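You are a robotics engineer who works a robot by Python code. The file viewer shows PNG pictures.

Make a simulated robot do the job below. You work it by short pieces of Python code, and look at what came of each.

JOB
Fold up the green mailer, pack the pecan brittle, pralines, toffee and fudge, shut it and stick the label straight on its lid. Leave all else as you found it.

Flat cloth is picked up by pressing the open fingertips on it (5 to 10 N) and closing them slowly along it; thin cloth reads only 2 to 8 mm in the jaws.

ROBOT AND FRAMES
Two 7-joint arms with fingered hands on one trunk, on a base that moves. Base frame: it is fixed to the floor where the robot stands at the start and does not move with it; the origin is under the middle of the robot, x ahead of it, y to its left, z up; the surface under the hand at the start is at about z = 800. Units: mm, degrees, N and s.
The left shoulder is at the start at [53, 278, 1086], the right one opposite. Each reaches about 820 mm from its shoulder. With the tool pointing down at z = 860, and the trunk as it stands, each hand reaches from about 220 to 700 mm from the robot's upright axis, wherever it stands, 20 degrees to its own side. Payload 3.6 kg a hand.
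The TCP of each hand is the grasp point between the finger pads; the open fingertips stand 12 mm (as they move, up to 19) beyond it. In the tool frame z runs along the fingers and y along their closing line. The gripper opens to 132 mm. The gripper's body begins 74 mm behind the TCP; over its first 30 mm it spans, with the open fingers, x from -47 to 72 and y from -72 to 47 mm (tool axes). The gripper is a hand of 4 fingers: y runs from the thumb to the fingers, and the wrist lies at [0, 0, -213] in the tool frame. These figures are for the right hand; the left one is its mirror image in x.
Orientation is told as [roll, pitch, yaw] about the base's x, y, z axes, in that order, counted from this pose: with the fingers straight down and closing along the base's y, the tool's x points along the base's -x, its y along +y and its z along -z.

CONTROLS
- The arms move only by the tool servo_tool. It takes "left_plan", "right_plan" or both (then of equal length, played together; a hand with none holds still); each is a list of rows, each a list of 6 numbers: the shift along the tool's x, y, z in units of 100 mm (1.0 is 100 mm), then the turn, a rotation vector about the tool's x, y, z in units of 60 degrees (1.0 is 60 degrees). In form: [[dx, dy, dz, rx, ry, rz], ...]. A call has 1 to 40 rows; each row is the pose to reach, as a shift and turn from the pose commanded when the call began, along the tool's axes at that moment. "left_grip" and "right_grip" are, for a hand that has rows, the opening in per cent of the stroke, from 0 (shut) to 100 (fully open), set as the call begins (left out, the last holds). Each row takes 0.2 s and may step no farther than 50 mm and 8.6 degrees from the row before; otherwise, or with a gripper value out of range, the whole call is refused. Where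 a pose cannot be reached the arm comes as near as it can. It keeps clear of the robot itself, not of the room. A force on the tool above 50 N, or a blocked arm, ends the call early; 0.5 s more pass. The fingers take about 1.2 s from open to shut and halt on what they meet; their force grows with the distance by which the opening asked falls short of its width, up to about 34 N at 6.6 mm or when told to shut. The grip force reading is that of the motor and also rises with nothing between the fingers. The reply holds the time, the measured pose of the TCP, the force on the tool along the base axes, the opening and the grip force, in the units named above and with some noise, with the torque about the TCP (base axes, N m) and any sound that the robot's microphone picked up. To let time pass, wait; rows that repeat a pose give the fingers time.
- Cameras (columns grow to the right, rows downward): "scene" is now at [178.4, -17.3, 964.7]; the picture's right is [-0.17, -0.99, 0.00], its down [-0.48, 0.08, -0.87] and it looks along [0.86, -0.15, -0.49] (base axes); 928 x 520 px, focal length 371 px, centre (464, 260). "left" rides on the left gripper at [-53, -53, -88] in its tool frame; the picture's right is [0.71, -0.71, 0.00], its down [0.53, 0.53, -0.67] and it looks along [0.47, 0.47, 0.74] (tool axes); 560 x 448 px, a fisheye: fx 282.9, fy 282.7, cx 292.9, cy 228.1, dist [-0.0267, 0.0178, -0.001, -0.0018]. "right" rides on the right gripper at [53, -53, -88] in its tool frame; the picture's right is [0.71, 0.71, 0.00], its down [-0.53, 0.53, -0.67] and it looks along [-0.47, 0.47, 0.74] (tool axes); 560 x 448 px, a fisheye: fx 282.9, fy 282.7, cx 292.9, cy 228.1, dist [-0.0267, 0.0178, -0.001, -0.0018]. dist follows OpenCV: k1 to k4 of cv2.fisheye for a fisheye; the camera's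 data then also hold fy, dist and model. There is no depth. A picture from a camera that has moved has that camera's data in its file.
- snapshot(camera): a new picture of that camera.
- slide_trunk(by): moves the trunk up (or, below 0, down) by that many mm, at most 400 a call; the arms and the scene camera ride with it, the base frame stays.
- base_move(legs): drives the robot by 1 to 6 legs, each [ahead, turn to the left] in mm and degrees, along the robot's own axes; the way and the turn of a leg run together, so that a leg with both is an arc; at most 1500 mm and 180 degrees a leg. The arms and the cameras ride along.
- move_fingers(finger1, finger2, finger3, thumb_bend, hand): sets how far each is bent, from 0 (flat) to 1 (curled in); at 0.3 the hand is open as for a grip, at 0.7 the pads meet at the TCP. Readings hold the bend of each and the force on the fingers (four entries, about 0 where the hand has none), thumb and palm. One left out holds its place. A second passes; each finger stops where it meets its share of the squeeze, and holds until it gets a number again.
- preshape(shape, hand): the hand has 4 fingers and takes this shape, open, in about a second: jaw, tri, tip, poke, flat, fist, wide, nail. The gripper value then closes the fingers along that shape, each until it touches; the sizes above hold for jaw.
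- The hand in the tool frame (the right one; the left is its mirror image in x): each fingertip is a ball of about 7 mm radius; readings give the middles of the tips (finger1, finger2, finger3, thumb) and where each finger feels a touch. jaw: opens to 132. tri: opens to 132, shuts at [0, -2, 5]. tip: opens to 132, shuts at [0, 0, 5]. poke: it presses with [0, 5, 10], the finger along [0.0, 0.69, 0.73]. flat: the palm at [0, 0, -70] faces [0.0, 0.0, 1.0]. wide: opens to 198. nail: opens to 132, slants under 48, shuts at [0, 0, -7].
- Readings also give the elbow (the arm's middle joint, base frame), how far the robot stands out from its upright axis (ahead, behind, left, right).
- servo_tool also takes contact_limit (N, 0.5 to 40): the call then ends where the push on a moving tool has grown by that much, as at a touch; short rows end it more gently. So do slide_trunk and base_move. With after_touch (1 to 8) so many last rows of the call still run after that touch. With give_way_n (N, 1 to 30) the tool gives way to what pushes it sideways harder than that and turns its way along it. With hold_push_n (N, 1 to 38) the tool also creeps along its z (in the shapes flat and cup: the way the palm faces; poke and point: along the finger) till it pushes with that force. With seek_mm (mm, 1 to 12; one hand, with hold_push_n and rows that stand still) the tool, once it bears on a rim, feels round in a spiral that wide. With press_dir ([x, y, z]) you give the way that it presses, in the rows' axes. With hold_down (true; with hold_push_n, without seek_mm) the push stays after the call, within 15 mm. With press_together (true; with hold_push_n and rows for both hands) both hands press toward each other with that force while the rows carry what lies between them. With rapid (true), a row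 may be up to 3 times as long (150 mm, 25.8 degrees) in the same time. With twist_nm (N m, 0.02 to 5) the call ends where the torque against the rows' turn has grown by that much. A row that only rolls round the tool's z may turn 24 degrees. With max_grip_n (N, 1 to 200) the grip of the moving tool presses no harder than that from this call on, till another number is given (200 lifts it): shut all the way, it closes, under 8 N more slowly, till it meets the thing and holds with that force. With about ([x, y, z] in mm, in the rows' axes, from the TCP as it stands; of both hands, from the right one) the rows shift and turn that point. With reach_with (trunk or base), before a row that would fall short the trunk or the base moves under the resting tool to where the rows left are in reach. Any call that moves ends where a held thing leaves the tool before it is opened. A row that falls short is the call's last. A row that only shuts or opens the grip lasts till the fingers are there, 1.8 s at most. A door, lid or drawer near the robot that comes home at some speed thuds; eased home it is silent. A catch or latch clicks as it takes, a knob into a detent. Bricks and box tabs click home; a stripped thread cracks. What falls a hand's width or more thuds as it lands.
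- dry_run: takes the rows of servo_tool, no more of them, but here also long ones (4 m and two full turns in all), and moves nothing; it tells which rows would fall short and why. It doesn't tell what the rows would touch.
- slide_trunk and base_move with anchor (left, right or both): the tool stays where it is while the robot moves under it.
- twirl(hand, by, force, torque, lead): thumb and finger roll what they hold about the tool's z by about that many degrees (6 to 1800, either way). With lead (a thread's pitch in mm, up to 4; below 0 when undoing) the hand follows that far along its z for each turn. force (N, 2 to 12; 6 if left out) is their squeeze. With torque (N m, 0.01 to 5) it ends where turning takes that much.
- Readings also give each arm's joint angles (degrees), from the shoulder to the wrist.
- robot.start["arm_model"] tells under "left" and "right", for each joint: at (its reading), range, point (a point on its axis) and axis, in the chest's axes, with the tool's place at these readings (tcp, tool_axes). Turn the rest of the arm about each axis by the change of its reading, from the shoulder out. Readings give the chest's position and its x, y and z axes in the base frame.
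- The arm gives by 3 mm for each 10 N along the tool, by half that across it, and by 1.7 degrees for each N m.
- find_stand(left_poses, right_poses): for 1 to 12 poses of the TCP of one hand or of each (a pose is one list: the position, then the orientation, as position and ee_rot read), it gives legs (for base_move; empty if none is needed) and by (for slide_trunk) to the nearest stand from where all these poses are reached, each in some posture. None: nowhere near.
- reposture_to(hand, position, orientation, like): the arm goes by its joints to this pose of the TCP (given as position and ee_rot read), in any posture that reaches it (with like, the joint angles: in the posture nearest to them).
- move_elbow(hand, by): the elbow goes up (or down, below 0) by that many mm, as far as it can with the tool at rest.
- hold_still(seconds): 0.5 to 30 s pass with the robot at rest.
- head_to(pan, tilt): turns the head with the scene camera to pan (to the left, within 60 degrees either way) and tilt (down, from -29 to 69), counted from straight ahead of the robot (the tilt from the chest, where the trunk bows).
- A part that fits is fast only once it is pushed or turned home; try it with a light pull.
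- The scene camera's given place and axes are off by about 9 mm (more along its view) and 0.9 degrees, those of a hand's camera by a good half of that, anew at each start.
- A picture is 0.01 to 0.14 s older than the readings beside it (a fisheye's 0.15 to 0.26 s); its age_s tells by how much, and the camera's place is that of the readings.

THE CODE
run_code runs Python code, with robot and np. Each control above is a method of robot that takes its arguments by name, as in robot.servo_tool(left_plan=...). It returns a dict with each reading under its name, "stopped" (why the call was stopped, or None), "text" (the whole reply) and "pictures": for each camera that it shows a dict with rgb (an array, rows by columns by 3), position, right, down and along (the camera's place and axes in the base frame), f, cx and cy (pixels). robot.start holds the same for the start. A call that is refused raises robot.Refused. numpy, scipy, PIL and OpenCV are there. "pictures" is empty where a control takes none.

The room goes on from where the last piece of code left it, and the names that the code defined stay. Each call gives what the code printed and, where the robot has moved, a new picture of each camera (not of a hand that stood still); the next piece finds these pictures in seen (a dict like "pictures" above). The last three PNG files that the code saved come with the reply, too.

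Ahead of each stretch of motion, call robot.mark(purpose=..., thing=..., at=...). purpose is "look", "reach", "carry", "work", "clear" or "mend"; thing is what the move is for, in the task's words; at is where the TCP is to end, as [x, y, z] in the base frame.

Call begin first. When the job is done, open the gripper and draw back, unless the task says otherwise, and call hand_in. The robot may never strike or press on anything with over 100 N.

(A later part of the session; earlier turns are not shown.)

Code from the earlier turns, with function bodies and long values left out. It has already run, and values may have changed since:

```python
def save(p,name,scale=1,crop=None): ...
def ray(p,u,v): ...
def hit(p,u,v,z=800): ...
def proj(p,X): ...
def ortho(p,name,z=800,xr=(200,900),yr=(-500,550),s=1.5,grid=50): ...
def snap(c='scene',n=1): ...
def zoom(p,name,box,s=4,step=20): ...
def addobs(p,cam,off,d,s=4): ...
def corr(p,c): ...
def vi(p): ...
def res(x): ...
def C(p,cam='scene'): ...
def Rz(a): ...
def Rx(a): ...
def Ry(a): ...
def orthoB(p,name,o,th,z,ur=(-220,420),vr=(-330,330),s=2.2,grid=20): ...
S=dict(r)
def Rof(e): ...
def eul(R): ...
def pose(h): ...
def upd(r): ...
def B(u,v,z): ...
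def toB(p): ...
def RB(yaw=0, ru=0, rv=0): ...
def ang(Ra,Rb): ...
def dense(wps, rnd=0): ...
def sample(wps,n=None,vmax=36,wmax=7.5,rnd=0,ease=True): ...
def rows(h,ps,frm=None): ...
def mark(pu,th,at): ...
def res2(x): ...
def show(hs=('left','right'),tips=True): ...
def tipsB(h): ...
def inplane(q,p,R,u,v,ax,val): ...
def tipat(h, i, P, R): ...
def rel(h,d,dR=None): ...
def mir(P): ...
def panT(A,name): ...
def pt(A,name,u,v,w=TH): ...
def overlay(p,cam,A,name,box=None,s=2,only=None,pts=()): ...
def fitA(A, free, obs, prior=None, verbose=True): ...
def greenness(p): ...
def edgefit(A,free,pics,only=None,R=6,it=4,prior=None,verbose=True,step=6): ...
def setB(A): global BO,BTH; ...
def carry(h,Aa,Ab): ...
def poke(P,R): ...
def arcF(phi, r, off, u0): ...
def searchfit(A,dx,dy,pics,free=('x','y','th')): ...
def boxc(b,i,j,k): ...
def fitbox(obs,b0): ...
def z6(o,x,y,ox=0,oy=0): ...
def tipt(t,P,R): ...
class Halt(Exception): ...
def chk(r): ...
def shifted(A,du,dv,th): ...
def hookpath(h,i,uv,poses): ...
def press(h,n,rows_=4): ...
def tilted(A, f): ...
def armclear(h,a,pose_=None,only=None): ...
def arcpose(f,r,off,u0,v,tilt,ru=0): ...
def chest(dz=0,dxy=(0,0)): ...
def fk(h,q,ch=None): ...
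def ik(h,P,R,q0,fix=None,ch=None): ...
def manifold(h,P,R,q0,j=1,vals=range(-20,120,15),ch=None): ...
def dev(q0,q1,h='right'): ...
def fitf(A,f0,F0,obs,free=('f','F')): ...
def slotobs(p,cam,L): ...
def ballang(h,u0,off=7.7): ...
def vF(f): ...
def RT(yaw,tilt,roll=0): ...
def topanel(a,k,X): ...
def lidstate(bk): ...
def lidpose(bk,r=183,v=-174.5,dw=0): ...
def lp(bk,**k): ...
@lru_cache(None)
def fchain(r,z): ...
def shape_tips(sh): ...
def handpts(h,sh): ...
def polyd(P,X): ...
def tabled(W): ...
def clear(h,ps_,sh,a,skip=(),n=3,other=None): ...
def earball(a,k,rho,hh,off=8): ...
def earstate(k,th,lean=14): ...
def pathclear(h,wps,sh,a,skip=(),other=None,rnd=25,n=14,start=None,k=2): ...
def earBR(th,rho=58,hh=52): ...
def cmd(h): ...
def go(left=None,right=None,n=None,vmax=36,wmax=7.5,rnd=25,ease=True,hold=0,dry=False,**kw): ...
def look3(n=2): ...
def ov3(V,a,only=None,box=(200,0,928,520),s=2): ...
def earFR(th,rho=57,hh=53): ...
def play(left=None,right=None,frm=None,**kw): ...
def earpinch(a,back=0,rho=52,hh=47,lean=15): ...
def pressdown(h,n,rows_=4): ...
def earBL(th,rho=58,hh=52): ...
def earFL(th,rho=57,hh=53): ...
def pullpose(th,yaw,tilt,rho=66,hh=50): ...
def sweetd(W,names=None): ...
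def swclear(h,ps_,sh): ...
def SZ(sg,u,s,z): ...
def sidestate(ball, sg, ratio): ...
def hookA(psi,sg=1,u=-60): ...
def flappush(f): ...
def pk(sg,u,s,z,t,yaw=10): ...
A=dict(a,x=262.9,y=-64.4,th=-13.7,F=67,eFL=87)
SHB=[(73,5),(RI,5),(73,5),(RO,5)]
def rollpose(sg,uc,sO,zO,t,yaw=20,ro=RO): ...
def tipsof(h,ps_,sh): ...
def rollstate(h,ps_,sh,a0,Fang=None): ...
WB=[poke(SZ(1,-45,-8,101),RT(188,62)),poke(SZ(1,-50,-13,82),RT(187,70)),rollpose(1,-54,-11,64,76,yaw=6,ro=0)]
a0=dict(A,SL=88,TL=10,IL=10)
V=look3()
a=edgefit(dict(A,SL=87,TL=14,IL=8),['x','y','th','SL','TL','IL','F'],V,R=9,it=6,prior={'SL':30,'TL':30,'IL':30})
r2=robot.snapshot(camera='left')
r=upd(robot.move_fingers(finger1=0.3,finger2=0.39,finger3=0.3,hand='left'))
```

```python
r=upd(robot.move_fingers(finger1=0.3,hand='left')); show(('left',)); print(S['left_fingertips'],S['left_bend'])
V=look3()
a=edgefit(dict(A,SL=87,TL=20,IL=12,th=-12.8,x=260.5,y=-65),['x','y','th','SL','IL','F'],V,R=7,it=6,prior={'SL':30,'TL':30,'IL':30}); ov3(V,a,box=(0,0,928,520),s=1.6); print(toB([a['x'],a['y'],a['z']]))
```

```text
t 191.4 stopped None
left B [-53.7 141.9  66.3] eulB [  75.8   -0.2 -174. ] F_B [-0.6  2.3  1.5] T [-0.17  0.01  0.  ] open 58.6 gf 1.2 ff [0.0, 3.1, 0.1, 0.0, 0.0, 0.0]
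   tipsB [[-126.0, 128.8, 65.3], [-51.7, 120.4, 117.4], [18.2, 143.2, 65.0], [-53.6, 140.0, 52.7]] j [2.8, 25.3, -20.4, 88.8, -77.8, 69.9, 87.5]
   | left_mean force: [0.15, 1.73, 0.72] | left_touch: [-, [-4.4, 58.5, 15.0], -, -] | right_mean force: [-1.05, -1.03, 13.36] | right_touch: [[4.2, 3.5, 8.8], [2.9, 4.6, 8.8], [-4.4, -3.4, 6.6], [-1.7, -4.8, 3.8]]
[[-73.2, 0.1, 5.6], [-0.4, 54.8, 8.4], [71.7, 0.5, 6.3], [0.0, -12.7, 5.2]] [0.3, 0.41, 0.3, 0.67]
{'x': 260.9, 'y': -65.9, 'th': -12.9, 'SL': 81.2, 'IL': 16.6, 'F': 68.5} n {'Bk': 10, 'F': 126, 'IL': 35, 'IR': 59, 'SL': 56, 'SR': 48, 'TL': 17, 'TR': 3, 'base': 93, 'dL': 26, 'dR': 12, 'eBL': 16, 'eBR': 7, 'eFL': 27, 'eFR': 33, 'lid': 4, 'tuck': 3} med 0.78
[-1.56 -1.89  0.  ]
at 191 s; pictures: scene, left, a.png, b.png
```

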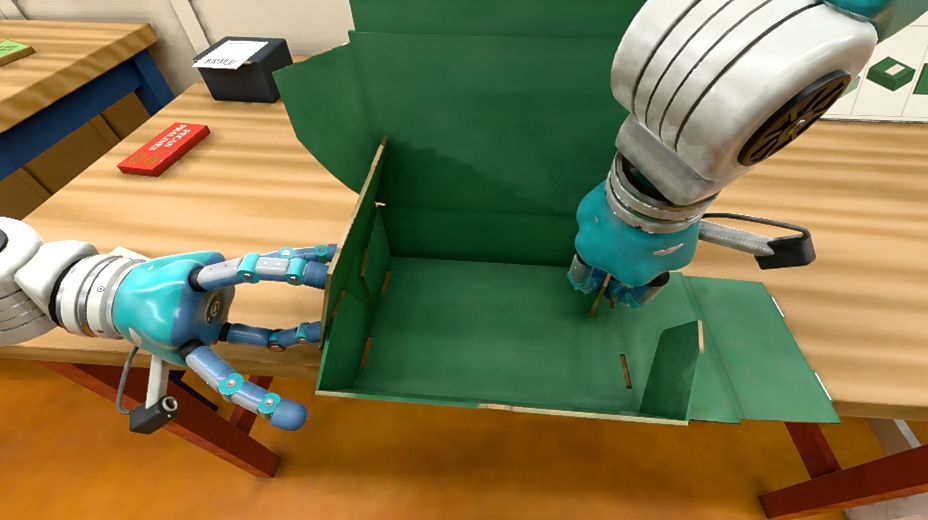

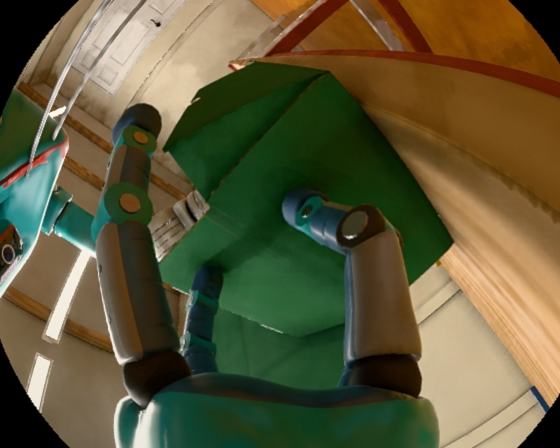

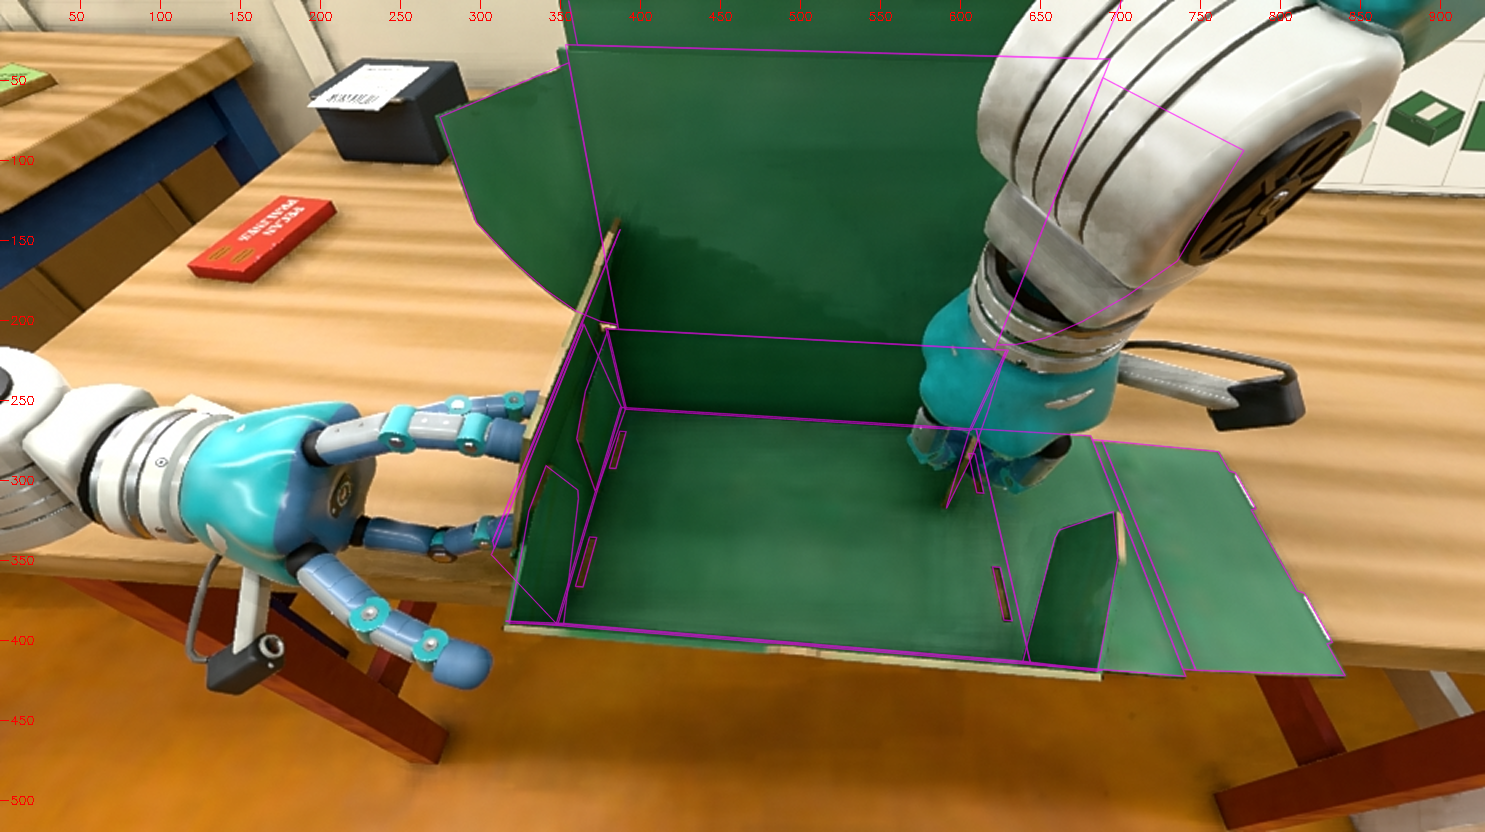

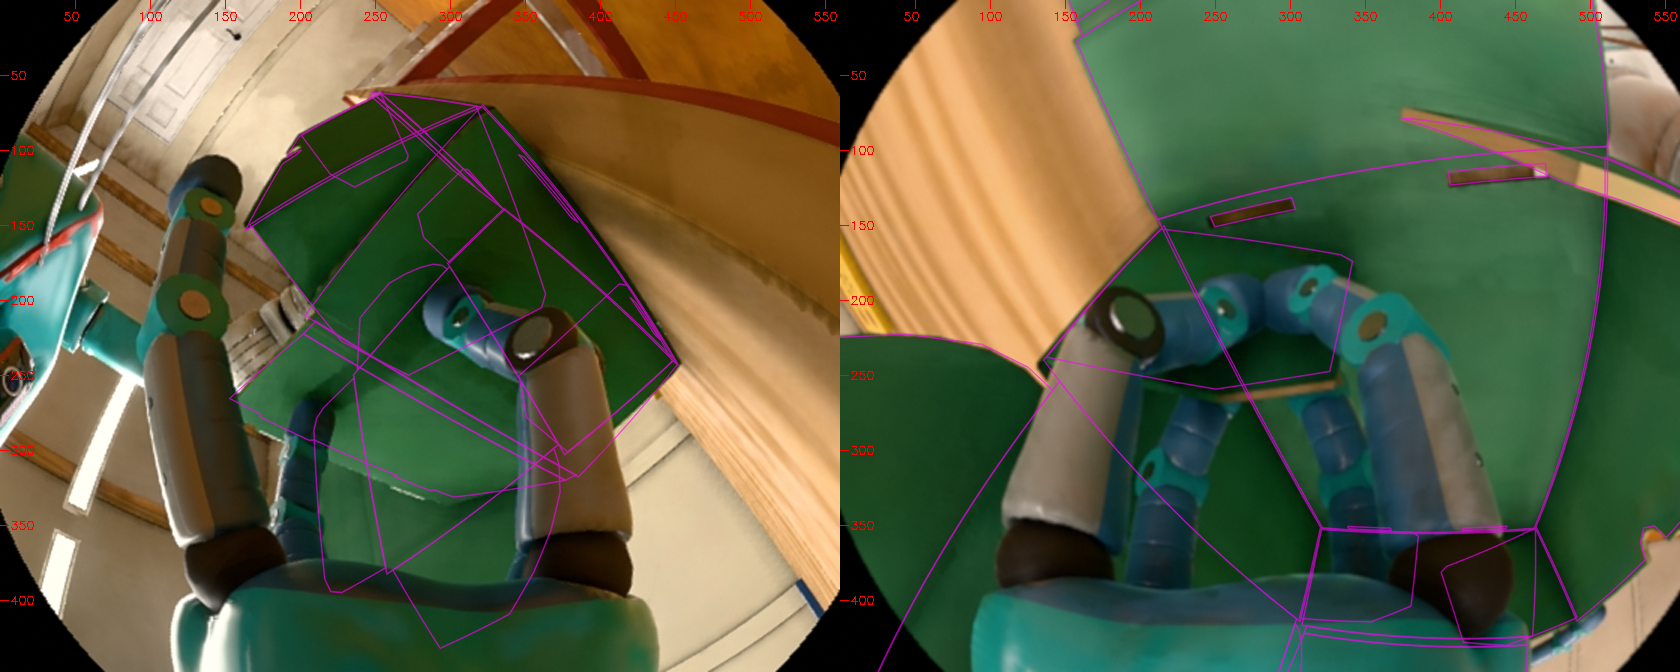

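```python
A=dict(a,SL=87,TL=20,IL=12,F=67); setB(A)
RO=12.7; SHB=[(73,5.5),(55,8.4),(72,6),(12.7,5.2)]
rp=lambda uc,sO,zO,t,yaw=20: rollpose(1,uc,sO,zO,t,yaw,12.7)
WC=[rp(-53,-11,52,75,18),rp(-40,-10,52,73),rp(-25,-9,52,68),rp(-24,-8.5,50,55),rp(-25,-8.5,48,42)]
for ps_ in WC:
    a=rollstate('left',ps_,SHB,A); print('F',a['F'],'phi',2*a['TL'],clear('left',ps_,SHB,a,skip=[('tip1','IL'),('tip3',''),('f3','')],n=3))
mark('work','stand the front wall up and fold the left inner wall over',WC[-1][0])
r=go(left=WC,vmax=9,wmax=5,rnd=8,hold=2); show()
V=look3()
a=edgefit(dict(A,SL=88,TL=45,IL=40,F=85,eFL=90),['x','y','th','SL','IL','F'],V,R=9,it=6,prior={'SL':30,'TL':30,'IL':30}); ov3(V,a,box=(0,0,928,520),s=1.6); print(toB([a['x'],a['y'],a['z']]))
```

```text
F 67.5 phi 27.0 [(2.8, 'SL', 'tip3'), (4.0, 'eFL', 'tip3'), (5.4, 'IL', 'f1l2')]
F 72.5 phi 32.0 [(-0.2, 'F', 'tip0'), (1.5, 'eFL', 'f0l2'), (1.8, 'SL', 'tip3')]
F 85.0 phi 42.0 [(-0.4, 'F', 'tip0'), (0.8, 'SL', 'tip3'), (1.3, 'eFL', 'tip3')]
F 86.0 phi 68.0 [(-0.0, 'F', 'tip0'), (0.3, 'SL', 'tip3'), (0.7, 'eFL', 'f0l1')]
F 86.0 phi 91.0 [(-0.1, 'F', 'f0l1'), (0.4, 'SL', 'tip3'), (0.6, 'eFL', 'f0l1')]
t 194.8 stopped None
left B [-26.6 128.6  62.9] eulB [  42.3    0.3 -160.1] F_B [-2.2  2.3  2.9] T [-0.17 -0.1  -0.06] open 57.4 gf 2.7 ff [0.3, 3.5, 0.0, 0.0, 1.4, 0.0]
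   tipsB [[-92.3, 101.3, 58.8], [-10.7, 82.3, 99.2], [42.7, 149.4, 59.0], [-28.1, 132.3, 51.5]] j [7.6, 27.3, -30.6, 111.0, -126.8, 67.2, 141.0]
right B [  29.2 -100.3   46.8] eulB [-10.7 -10.6  26.9] F_B [ 1.1 -1.2 14.8] T [ 0.17 -0.11 -0.01] open 6.5 gf 34.3 ff [43.9, 50.6, 42.3, 0.0, 46.6, 0.0]
   tipsB [[25.2, -103.9, 40.9], [28.6, -94.4, 40.2], [36.1, -97.9, 45.4], [33.2, -106.7, 44.5]] j [92.5, 22.7, -126.1, 104.2, 61.6, -48.2, 4.8]
   | left_mean force: [-1.59, 3.62, 3.3] | left_touch: [[-58.1, 1.3, -20.7], [0.0, 58.8, 10.6], -, [-3.1, -8.1, 10.2]] | right_mean force: [0.6, -1.15, 13.56] | right_touch: [[4.7, 3.2, 8.2], [3.3, 5.6, 8.0], [-3.4, -3.1, 6.3], [-1.9, -5.1, 4.1]]
{'x': 262.2, 'y': -63.3, 'th': -13.1, 'SL': 92.3, 'IL': 34.5, 'F': 85.5} n {'Bk': 1, 'F': 110, 'IL': 27, 'IR': 63, 'SL': 43, 'SR': 54, 'TL': 21, 'TR': 3, 'base': 91, 'dL': 30, 'dR': 6, 'eBL': 10, 'eBR': 5, 'eFL': 7, 'eFR': 23, 'lid': 3, 'tuck': 3} med 0.86
[0.67 2.77 0.  ]
at 195 s; pictures: scene, left, a.png, b.png
```

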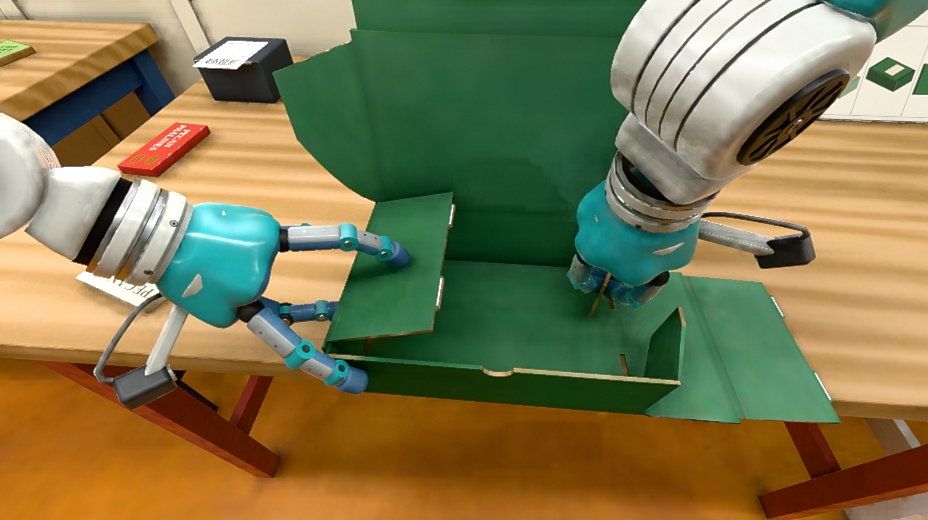

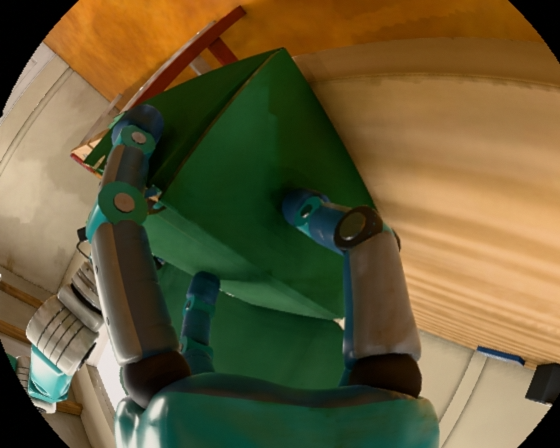

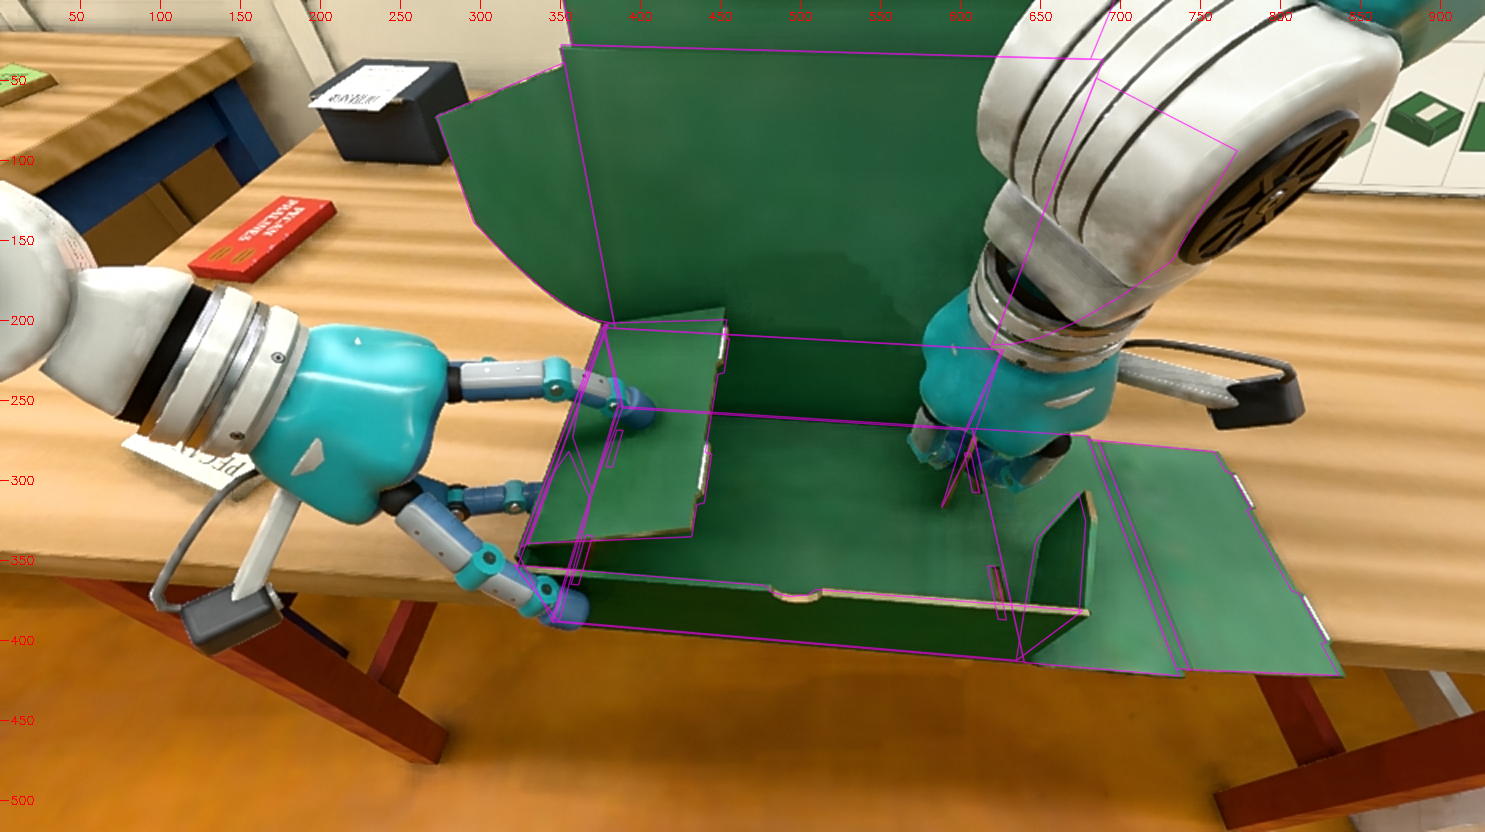

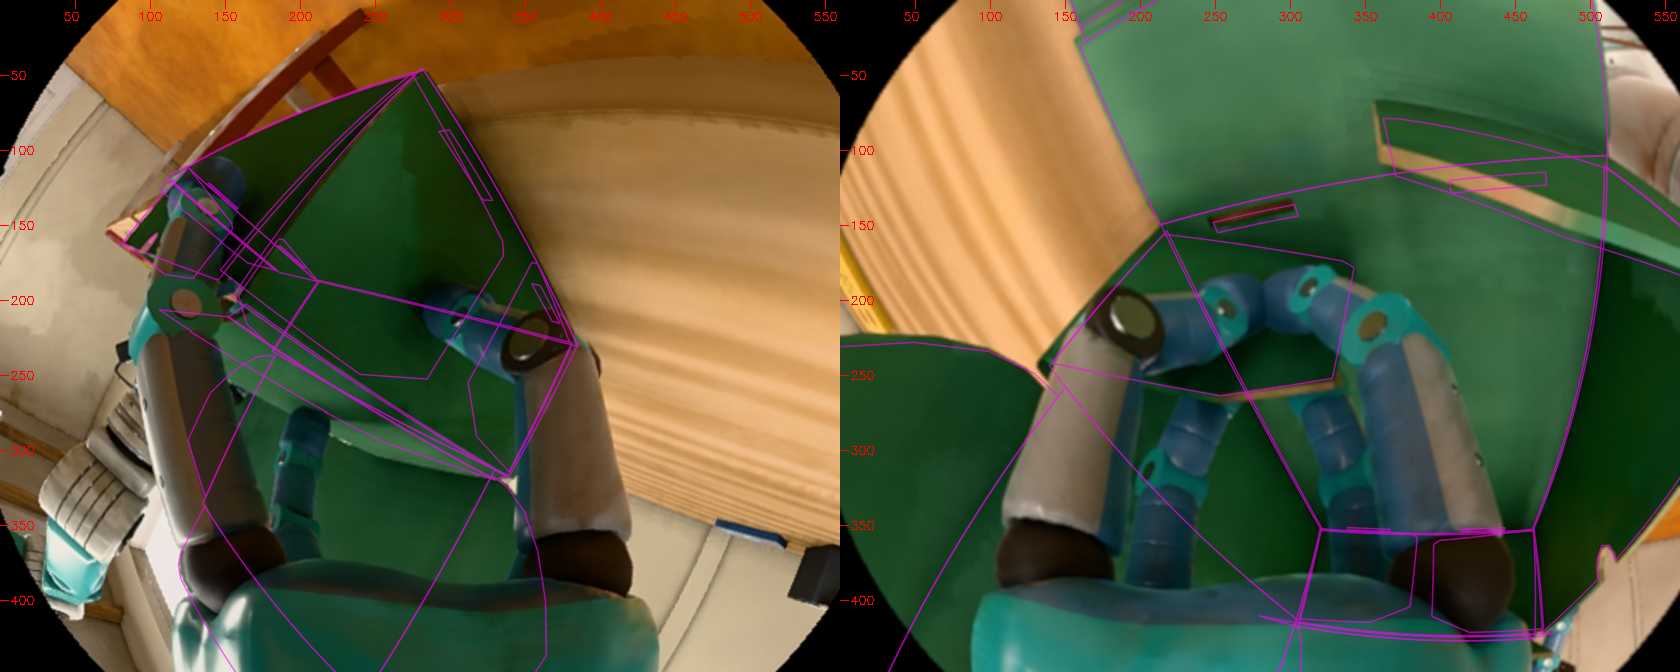

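```python
A=dict(A,x=261.6,y=-64.8,th=-13.0,F=80); setB(A)
WC=[rp(-27,-8.5,45,25),rp(-30,-8.5,44,10),rp(-32,-8.5,43,0)]
for ps_ in WC:
    a=rollstate('left',ps_,SHB,A); print('F',a['F'],'phi',2*a['TL'],round(287-topanel(a,'IL',tipsof('left',ps_,SHB)[1])[1]),clear('left',ps_,SHB,a,skip=[('tip1','IL'),('tip3',''),('f3',''),('f0','')],n=3,other=('right',pose('right'),0)))
print(go(left=WC,dry=True).split('\n')[0])
r=go(left=WC,vmax=9,wmax=5.5,rnd=8,hold=2); show()
V=look3()
a=edgefit(dict(A,SL=90,TL=70,IL=62,F=85,eFL=90),['x','y','th','F'],V,R=7,it=5); ov3(V,a,box=(0,0,928,520),s=1.6); print(toB([a['x'],a['y'],a['z']]))
```

```text
F 86.5 phi 114.0 29 [(-0.3, 'F', 'f0l1'), (0.4, 'SL', 'tip3'), (1.2, 'eFL', 'tip3')]
F 86.0 phi 129.0 19 [(-0.6, 'F', 'f0l1'), (0.5, 'SL', 'tip3'), (1.4, 'eFL', 'tip3')]
F 87.0 phi 137.0 12 [(-0.6, 'F', 'f0l1'), (0.5, 'SL', 'tip3'), (1.6, 'eFL', 'tip3')]
every row is in reach
t 197.5 stopped None
left B [-32.4 121.7  48.6] eulB [  -0.2   -0.4 -159.9] F_B [-0.9 -0.   3.6] T [-0.13 -0.05  0.03] open 55.2 gf 1.7 ff [1.0, 2.0, 0.0, 0.2, 1.2, 0.0]
   tipsB [[-96.6, 97.6, 43.3], [-12.2, 68.8, 38.9], [35.4, 146.5, 42.2], [-36.3, 131.6, 42.9]] j [28.7, 16.1, -47.5, 101.3, -146.9, 105.6, 164.9]
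right B [ 28.6 -99.6  47.1] eulB [-10.7 -10.5  26.9] F_B [-0.1 -2.9 13.6] T [ 0.17 -0.05 -0.12] open 6.5 gf 34.2 ff [43.0, 51.1, 40.8, 0.0, 47.2, 0.1]
   tipsB [[24.6, -103.1, 41.2], [28.0, -93.6, 40.5], [35.5, -97.1, 45.7], [32.7, -105.9, 44.8]] j [92.5, 22.6, -126.1, 104.1, 61.8, -48.2, 4.8]
   | left_mean force: [0.0, 0.5, 2.67] | left_touch: [[-55.1, 2.0, -31.0], [0.5, 51.8, 11.9], -, [-1.2, -7.0, 5.6]] | right_mean force: [-0.43, -2.29, 13.83] | right_touch: [[5.4, 3.3, 9.1], [2.4, 4.8, 9.4], [-3.9, -1.9, 7.5], [-2.5, -5.3, 3.6]]
{'x': 262.7, 'y': -63.2, 'th': -13.3, 'F': 89.0} n {'Bk': 12, 'F': 129, 'IL': 5, 'IR': 62, 'SL': 38, 'SR': 46, 'TL': 5, 'TR': 3, 'base': 87, 'dL': 7, 'dR': 10, 'eBL': 4, 'eBR': 14, 'eFL': 7, 'eFR': 34, 'lid': 4, 'tuck': 2} med 1.29
[0.75 1.78 0.  ]
at 198 s; pictures: scene, left, a.png, b.png
```

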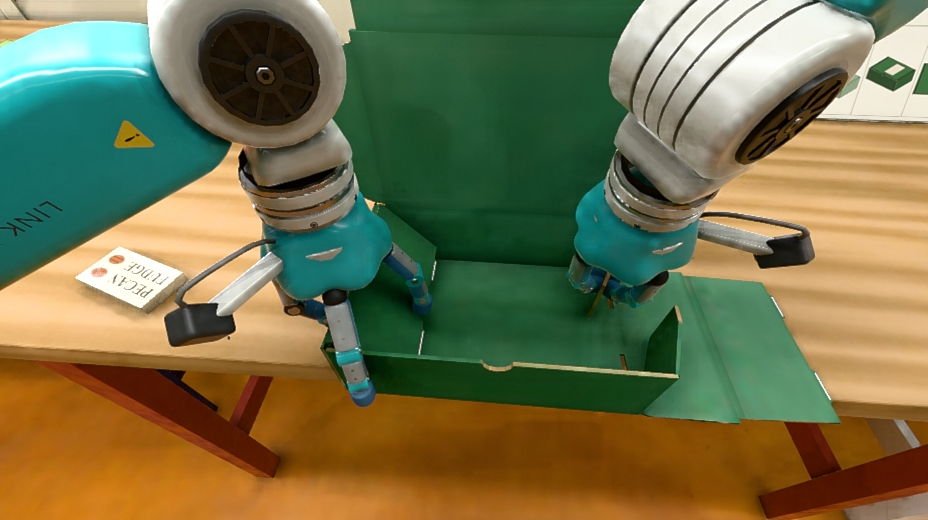

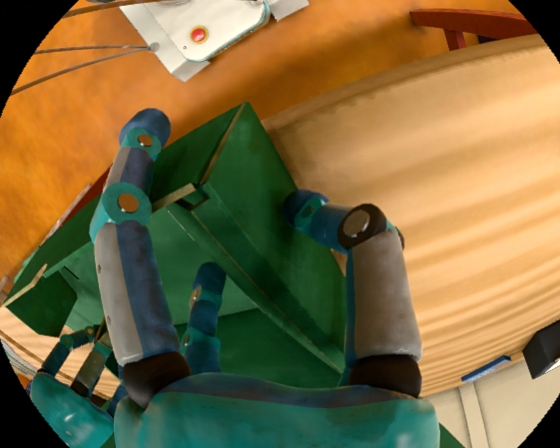

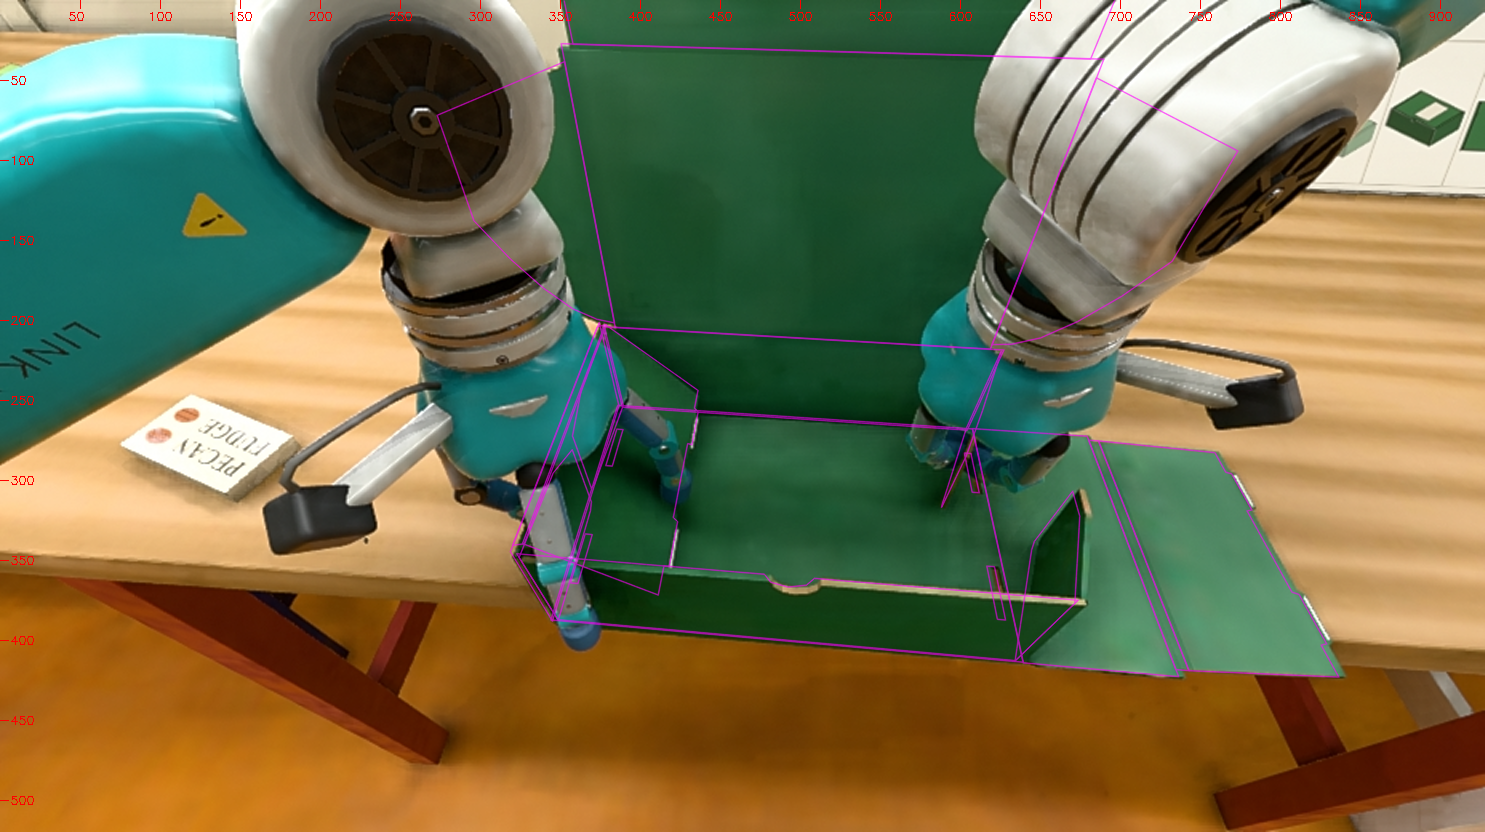

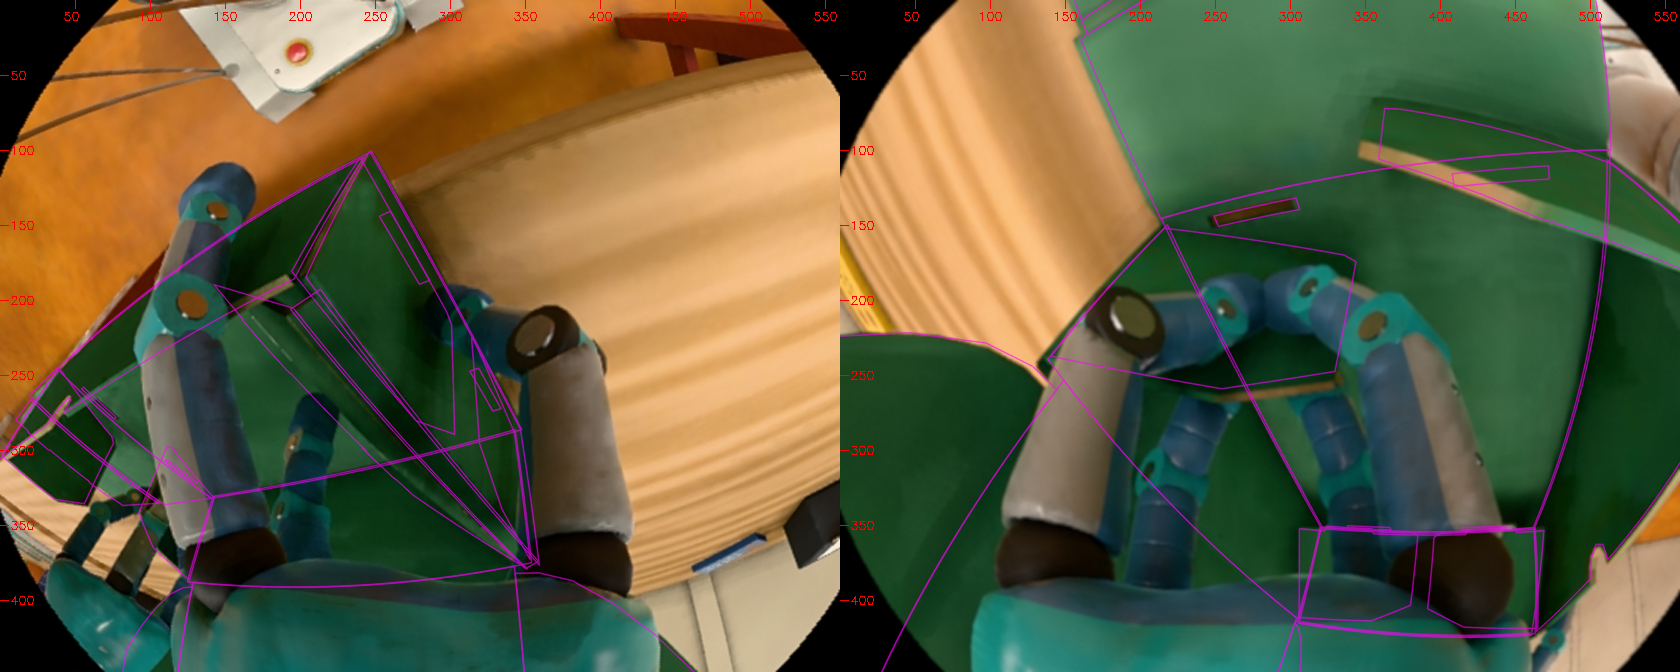

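```python
mark('work','press the left inner wall out against the ears',pose('left')[0])
r=upd(robot.move_fingers(finger2=0.68,hand='left')); show(); print(S['left_fingertips'],S['left_bend'])
```

```text
t 198.9 stopped None
left B [-32.5 121.8  48.3] eulB [  -0.4   -0.2 -160. ] F_B [-0.4  0.1  2.6] T [-0.04 -0.04  0.  ] open 57.4 gf 2.5 ff [1.1, 1.8, 0.0, 0.1, 1.5, 0.0]
   tipsB [[-100.2, 97.8, 42.4], [-14.7, 71.0, 38.3], [35.3, 146.4, 42.1], [-36.9, 132.5, 41.4]] j [28.8, 16.1, -47.6, 101.2, -146.9, 105.8, 165.0]
right B [ 28.6 -99.6  47.1] eulB [-10.6 -10.5  26.9] F_B [-0.4 -2.3 14.3] T [ 0.21 -0.11 -0.1 ] open 6.5 gf 33.9 ff [43.1, 51.1, 40.9, 0.0, 47.3, 0.1]
   tipsB [[24.6, -103.1, 41.2], [28.0, -93.6, 40.5], [35.5, -97.1, 45.7], [32.7, -105.9, 44.8]] j [92.5, 22.6, -126.0, 104.1, 61.8, -48.2, 4.8]
   | left_mean force: [-0.19, -0.58, 1.91] | left_touch: [[-54.7, 2.3, -30.7], [1.1, 50.1, 12.3], -, [-2.4, -5.9, 6.7]] | right_mean force: [-0.83, -2.08, 14.1] | right_touch: [[5.0, 3.2, 8.5], [2.8, 5.2, 8.5], [-3.9, -3.5, 7.2], [-1.2, -4.6, 3.3]]
[[-71.8, -0.6, 6.2], [-0.6, 53.9, 9.6], [72.2, 0.1, 5.9], [-0.4, -11.5, 7.0]] [0.31, 0.41, 0.3, 0.69]
at 199 s; pictures: scene
```

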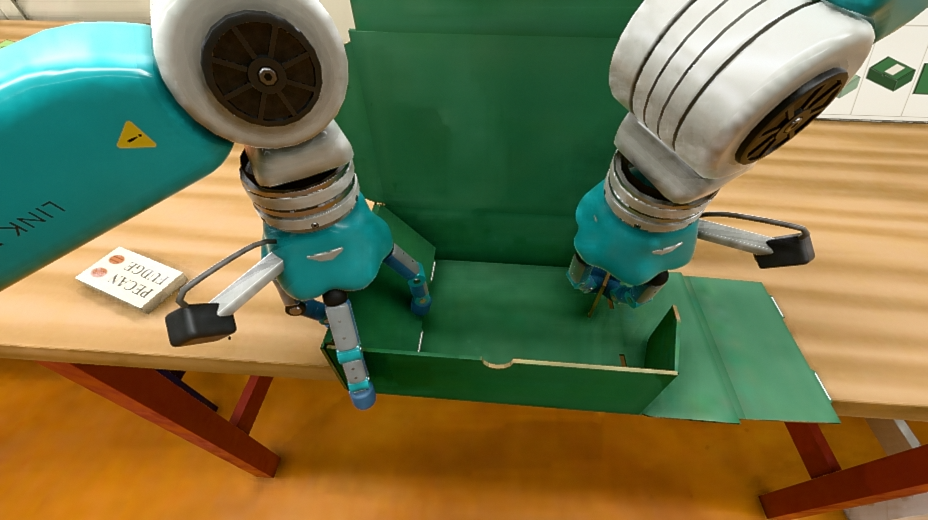

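```python
r=upd(robot.servo_tool(left_plan=[[0,0,0,0,0,0]],max_grip_n=30)); print(S['left_shape'],S['left_bend'],S['left_finger forces'],r['stopped'])
r=upd(robot.move_fingers(finger2=0.68,hand='left')); show(); print(S['left_fingertips'],S['left_bend'])
```

```text
fingers [0.28, 0.41, 0.3, 0.67] [1.4, 1.7, 0.0, 0.0, 1.3, 0.1] None
t 201.5 stopped None
left B [-33.1 121.9  48.3] eulB [  -0.6   -0.2 -159.9] F_B [-1.5 -0.7  2. ] T [-0.01 -0.01 -0.03] open 55.4 gf 3.6 ff [1.3, 2.1, 0.0, 0.1, 3.4, 0.0]
   tipsB [[-97.9, 98.1, 41.3], [-18.8, 82.5, 40.0], [34.7, 146.7, 42.1], [-36.3, 131.9, 40.8]] j [28.8, 16.1, -47.5, 101.2, -146.9, 105.9, 165.0]
right B [ 28.6 -99.5  47.1] eulB [-10.7 -10.5  26.9] F_B [-0.7 -2.6 13.7] T [ 0.2  -0.12 -0.08] open 6.5 gf 33.5 ff [42.8, 51.3, 40.9, 0.0, 47.6, 0.0]
   tipsB [[24.6, -103.1, 41.2], [28.0, -93.5, 40.5], [35.5, -97.0, 45.7], [32.6, -105.8, 44.8]] j [92.5, 22.6, -126.0, 104.1, 61.8, -48.2, 4.7]
   | left_mean force: [-0.65, -1.31, 1.04] | left_touch: [[-55.0, 2.9, -31.4], [0.6, 37.6, 11.4], -, [-1.5, -5.3, 8.0]] | right_mean force: [-0.58, -1.59, 13.16] | right_touch: [[4.7, 3.0, 7.9], [2.9, 4.8, 8.8], [-4.0, -3.5, 7.0], [-1.2, -5.1, 3.4]]
[[-69.0, 0.1, 7.2], [-0.1, 42.0, 7.9], [72.2, 0.1, 5.9], [0.4, -10.4, 7.6]] [0.32, 0.48, 0.3, 0.7]
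at 202 s; pictures: scene
```

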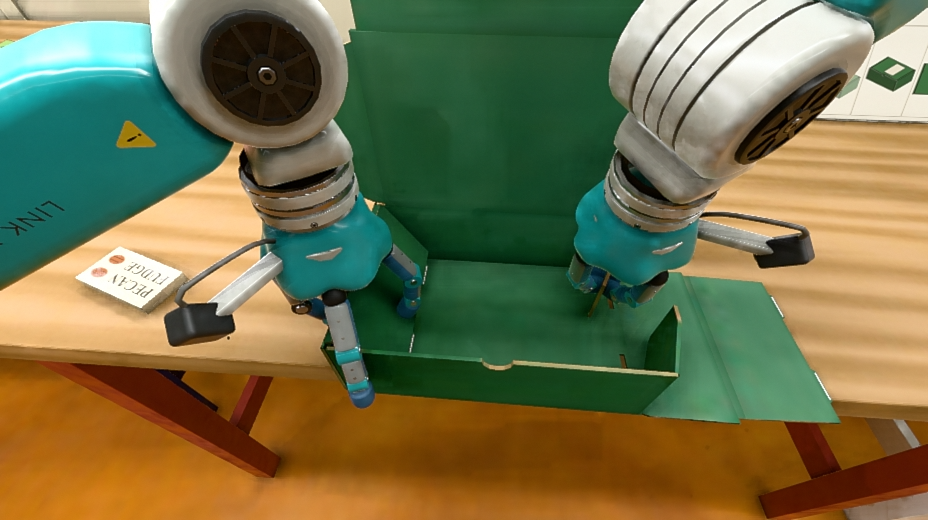

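```python
for i in range(3):
    r=upd(robot.move_fingers(finger2=0.68,hand='left')); print(S['time_s'],S['left_bend'],S['left_finger forces'],np.round(S['left_fingertips'][1],1),np.round(S['left_fingertips'][3],1),S['left_mean force'],[l for l in r['text'].split('\n') if 'sound' in l or 'hear' in l or 'click' in l])
    if S['left_bend'][1]>0.62 or abs(S['left_mean force'][0])+abs(S['left_mean force'][1])>8: break
show()
```

```text
202.9 [0.32, 0.55, 0.3, 0.67] [1.1, 2.4, 0.0, 0.1, 1.4, 0.0] [-0.2 30.5  7.5] [  0.  -11.2   5.8] [-0.36, -2.06, 0.86] []
204.2 [0.33, 0.57, 0.3, 0.66] [1.3, 2.5, 0.1, 0.0, 0.9, 0.0] [ 0.1 25.5  8.6] [ -0.2 -11.5   5.4] [-0.16, -1.99, 0.21] []
205.5 [0.32, 0.61, 0.3, 0.66] [1.3, 2.5, 0.0, 0.0, 1.4, 0.0] [-0.3 19.4  8.4] [  0.4 -11.4   3.8] [0.06, -2.14, 0.16] []
t 205.5 stopped None
left B [-32.6 122.3  47.5] eulB [  -0.5   -0.3 -159.9] F_B [-0.3 -1.4  1.3] T [-0.02  0.01  0.02] open 54.1 gf 2.6 ff [1.3, 2.5, 0.0, 0.0, 1.4, 0.0]
   tipsB [[-96.9, 99.6, 41.0], [-26.3, 104.0, 38.9], [35.1, 147.0, 41.2], [-36.2, 133.2, 43.8]] j [28.8, 16.1, -47.6, 101.1, -146.9, 105.8, 165.0]
right B [ 28.6 -99.5  47.1] eulB [-10.6 -10.5  26.9] F_B [-0.2 -1.3 13.8] T [ 0.19 -0.09 -0.08] open 6.5 gf 33.7 ff [43.4, 50.7, 41.2, 0.0, 46.5, 0.1]
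   tipsB [[24.6, -103.0, 41.2], [28.0, -93.5, 40.5], [35.5, -97.0, 45.7], [32.6, -105.8, 44.8]] j [92.5, 22.6, -126.0, 104.1, 61.8, -48.2, 4.7]
   | left_mean force: [0.06, -2.14, 0.16] | left_touch: [[-53.1, 2.3, -30.6], [2.2, 13.9, 9.9], -, [-1.2, -6.3, 3.9]] | right_mean force: [-0.64, -1.63, 13.69] | right_touch: [[5.2, 2.9, 9.0], [2.7, 6.0, 9.0], [-3.3, -2.8, 6.7], [-2.1, -5.1, 4.1]]
at 205 s; pictures: scene
```

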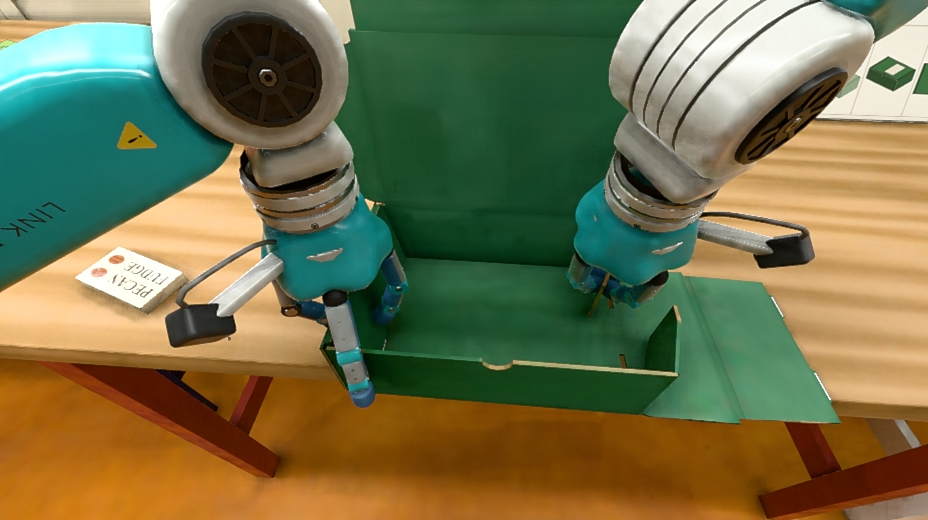

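```python
def rep(r):
    known=('time_s','left_','right_','trunk','robot x','stands','chest','head','left joints','right joints')
    return [l for l in r['text'].split('\n') if not l.startswith(known)]
for i in range(2):
    r=upd(robot.move_fingers(finger2=0.76,hand='left')); print(S['time_s'],S['left_bend'],S['left_finger forces'],np.round(S['left_fingertips'][1],1),np.round(S['left_fingertips'][3],1),S['left_mean force'],rep(r))
    if S['left_finger forces'][1]>6 or rep(r): break
show()
V=look3()
zoom(V[2][0],'a.png',(120,90,400,400),3,20); zoom(V[0][0],'b.png',(290,170,480,420),4,20)
```

```text
206.8 [0.32, 0.67, 0.3, 0.68] [1.7, 3.8, 0.0, 0.0, 3.1, 0.0] [ 0.8 11.2  6. ] [ -0.2 -10.1   6.4] [-0.57, -2.2, 0.51] []
208.1 [0.3, 0.69, 0.3, 0.7] [0.0, 6.6, 0.0, 0.1, 4.4, 0.0] [-0.1  9.5  4.7] [-0.3 -9.2  7.2] [0.21, -2.84, 0.44] []
t 208.1 stopped None
left B [-32.4 122.7  47.6] eulB [  -0.6   -0.2 -160. ] F_B [ 1.6 -1.2  0. ] T [ 0.04  0.02 -0.04] open 58.3 gf 5.7 ff [0.0, 6.6, 0.0, 0.1, 4.4, 0.0]
   tipsB [[-99.6, 97.6, 43.4], [-29.3, 113.7, 42.8], [35.4, 147.3, 41.4], [-35.9, 131.3, 40.5]] j [28.9, 16.1, -47.6, 101.1, -146.9, 105.8, 165.0]
right B [ 28.5 -99.2  47. ] eulB [-10.6 -10.5  27.1] F_B [-0.1 -0.3 13.5] T [ 0.14 -0.05  0.  ] open 6.5 gf 33.7 ff [44.7, 49.6, 43.6, 0.1, 45.5, 0.0]
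   tipsB [[24.4, -102.8, 41.1], [27.8, -93.3, 40.4], [35.3, -96.7, 45.6], [32.5, -105.6, 44.7]] j [92.5, 22.6, -126.0, 104.1, 61.7, -48.2, 4.6]
   | left_mean force: [0.21, -2.84, 0.44] | left_touch: [-, [1.3, 5.1, 4.6], -, [-2.0, -6.0, 7.5]] | right_mean force: [-0.97, -0.43, 13.5] | right_touch: [[5.6, 2.8, 9.6], [2.9, 4.7, 9.1], [-4.2, -3.1, 7.3], [-2.0, -4.9, 3.0]]
at 208 s; pictures: scene, left, a.png, b.png
```

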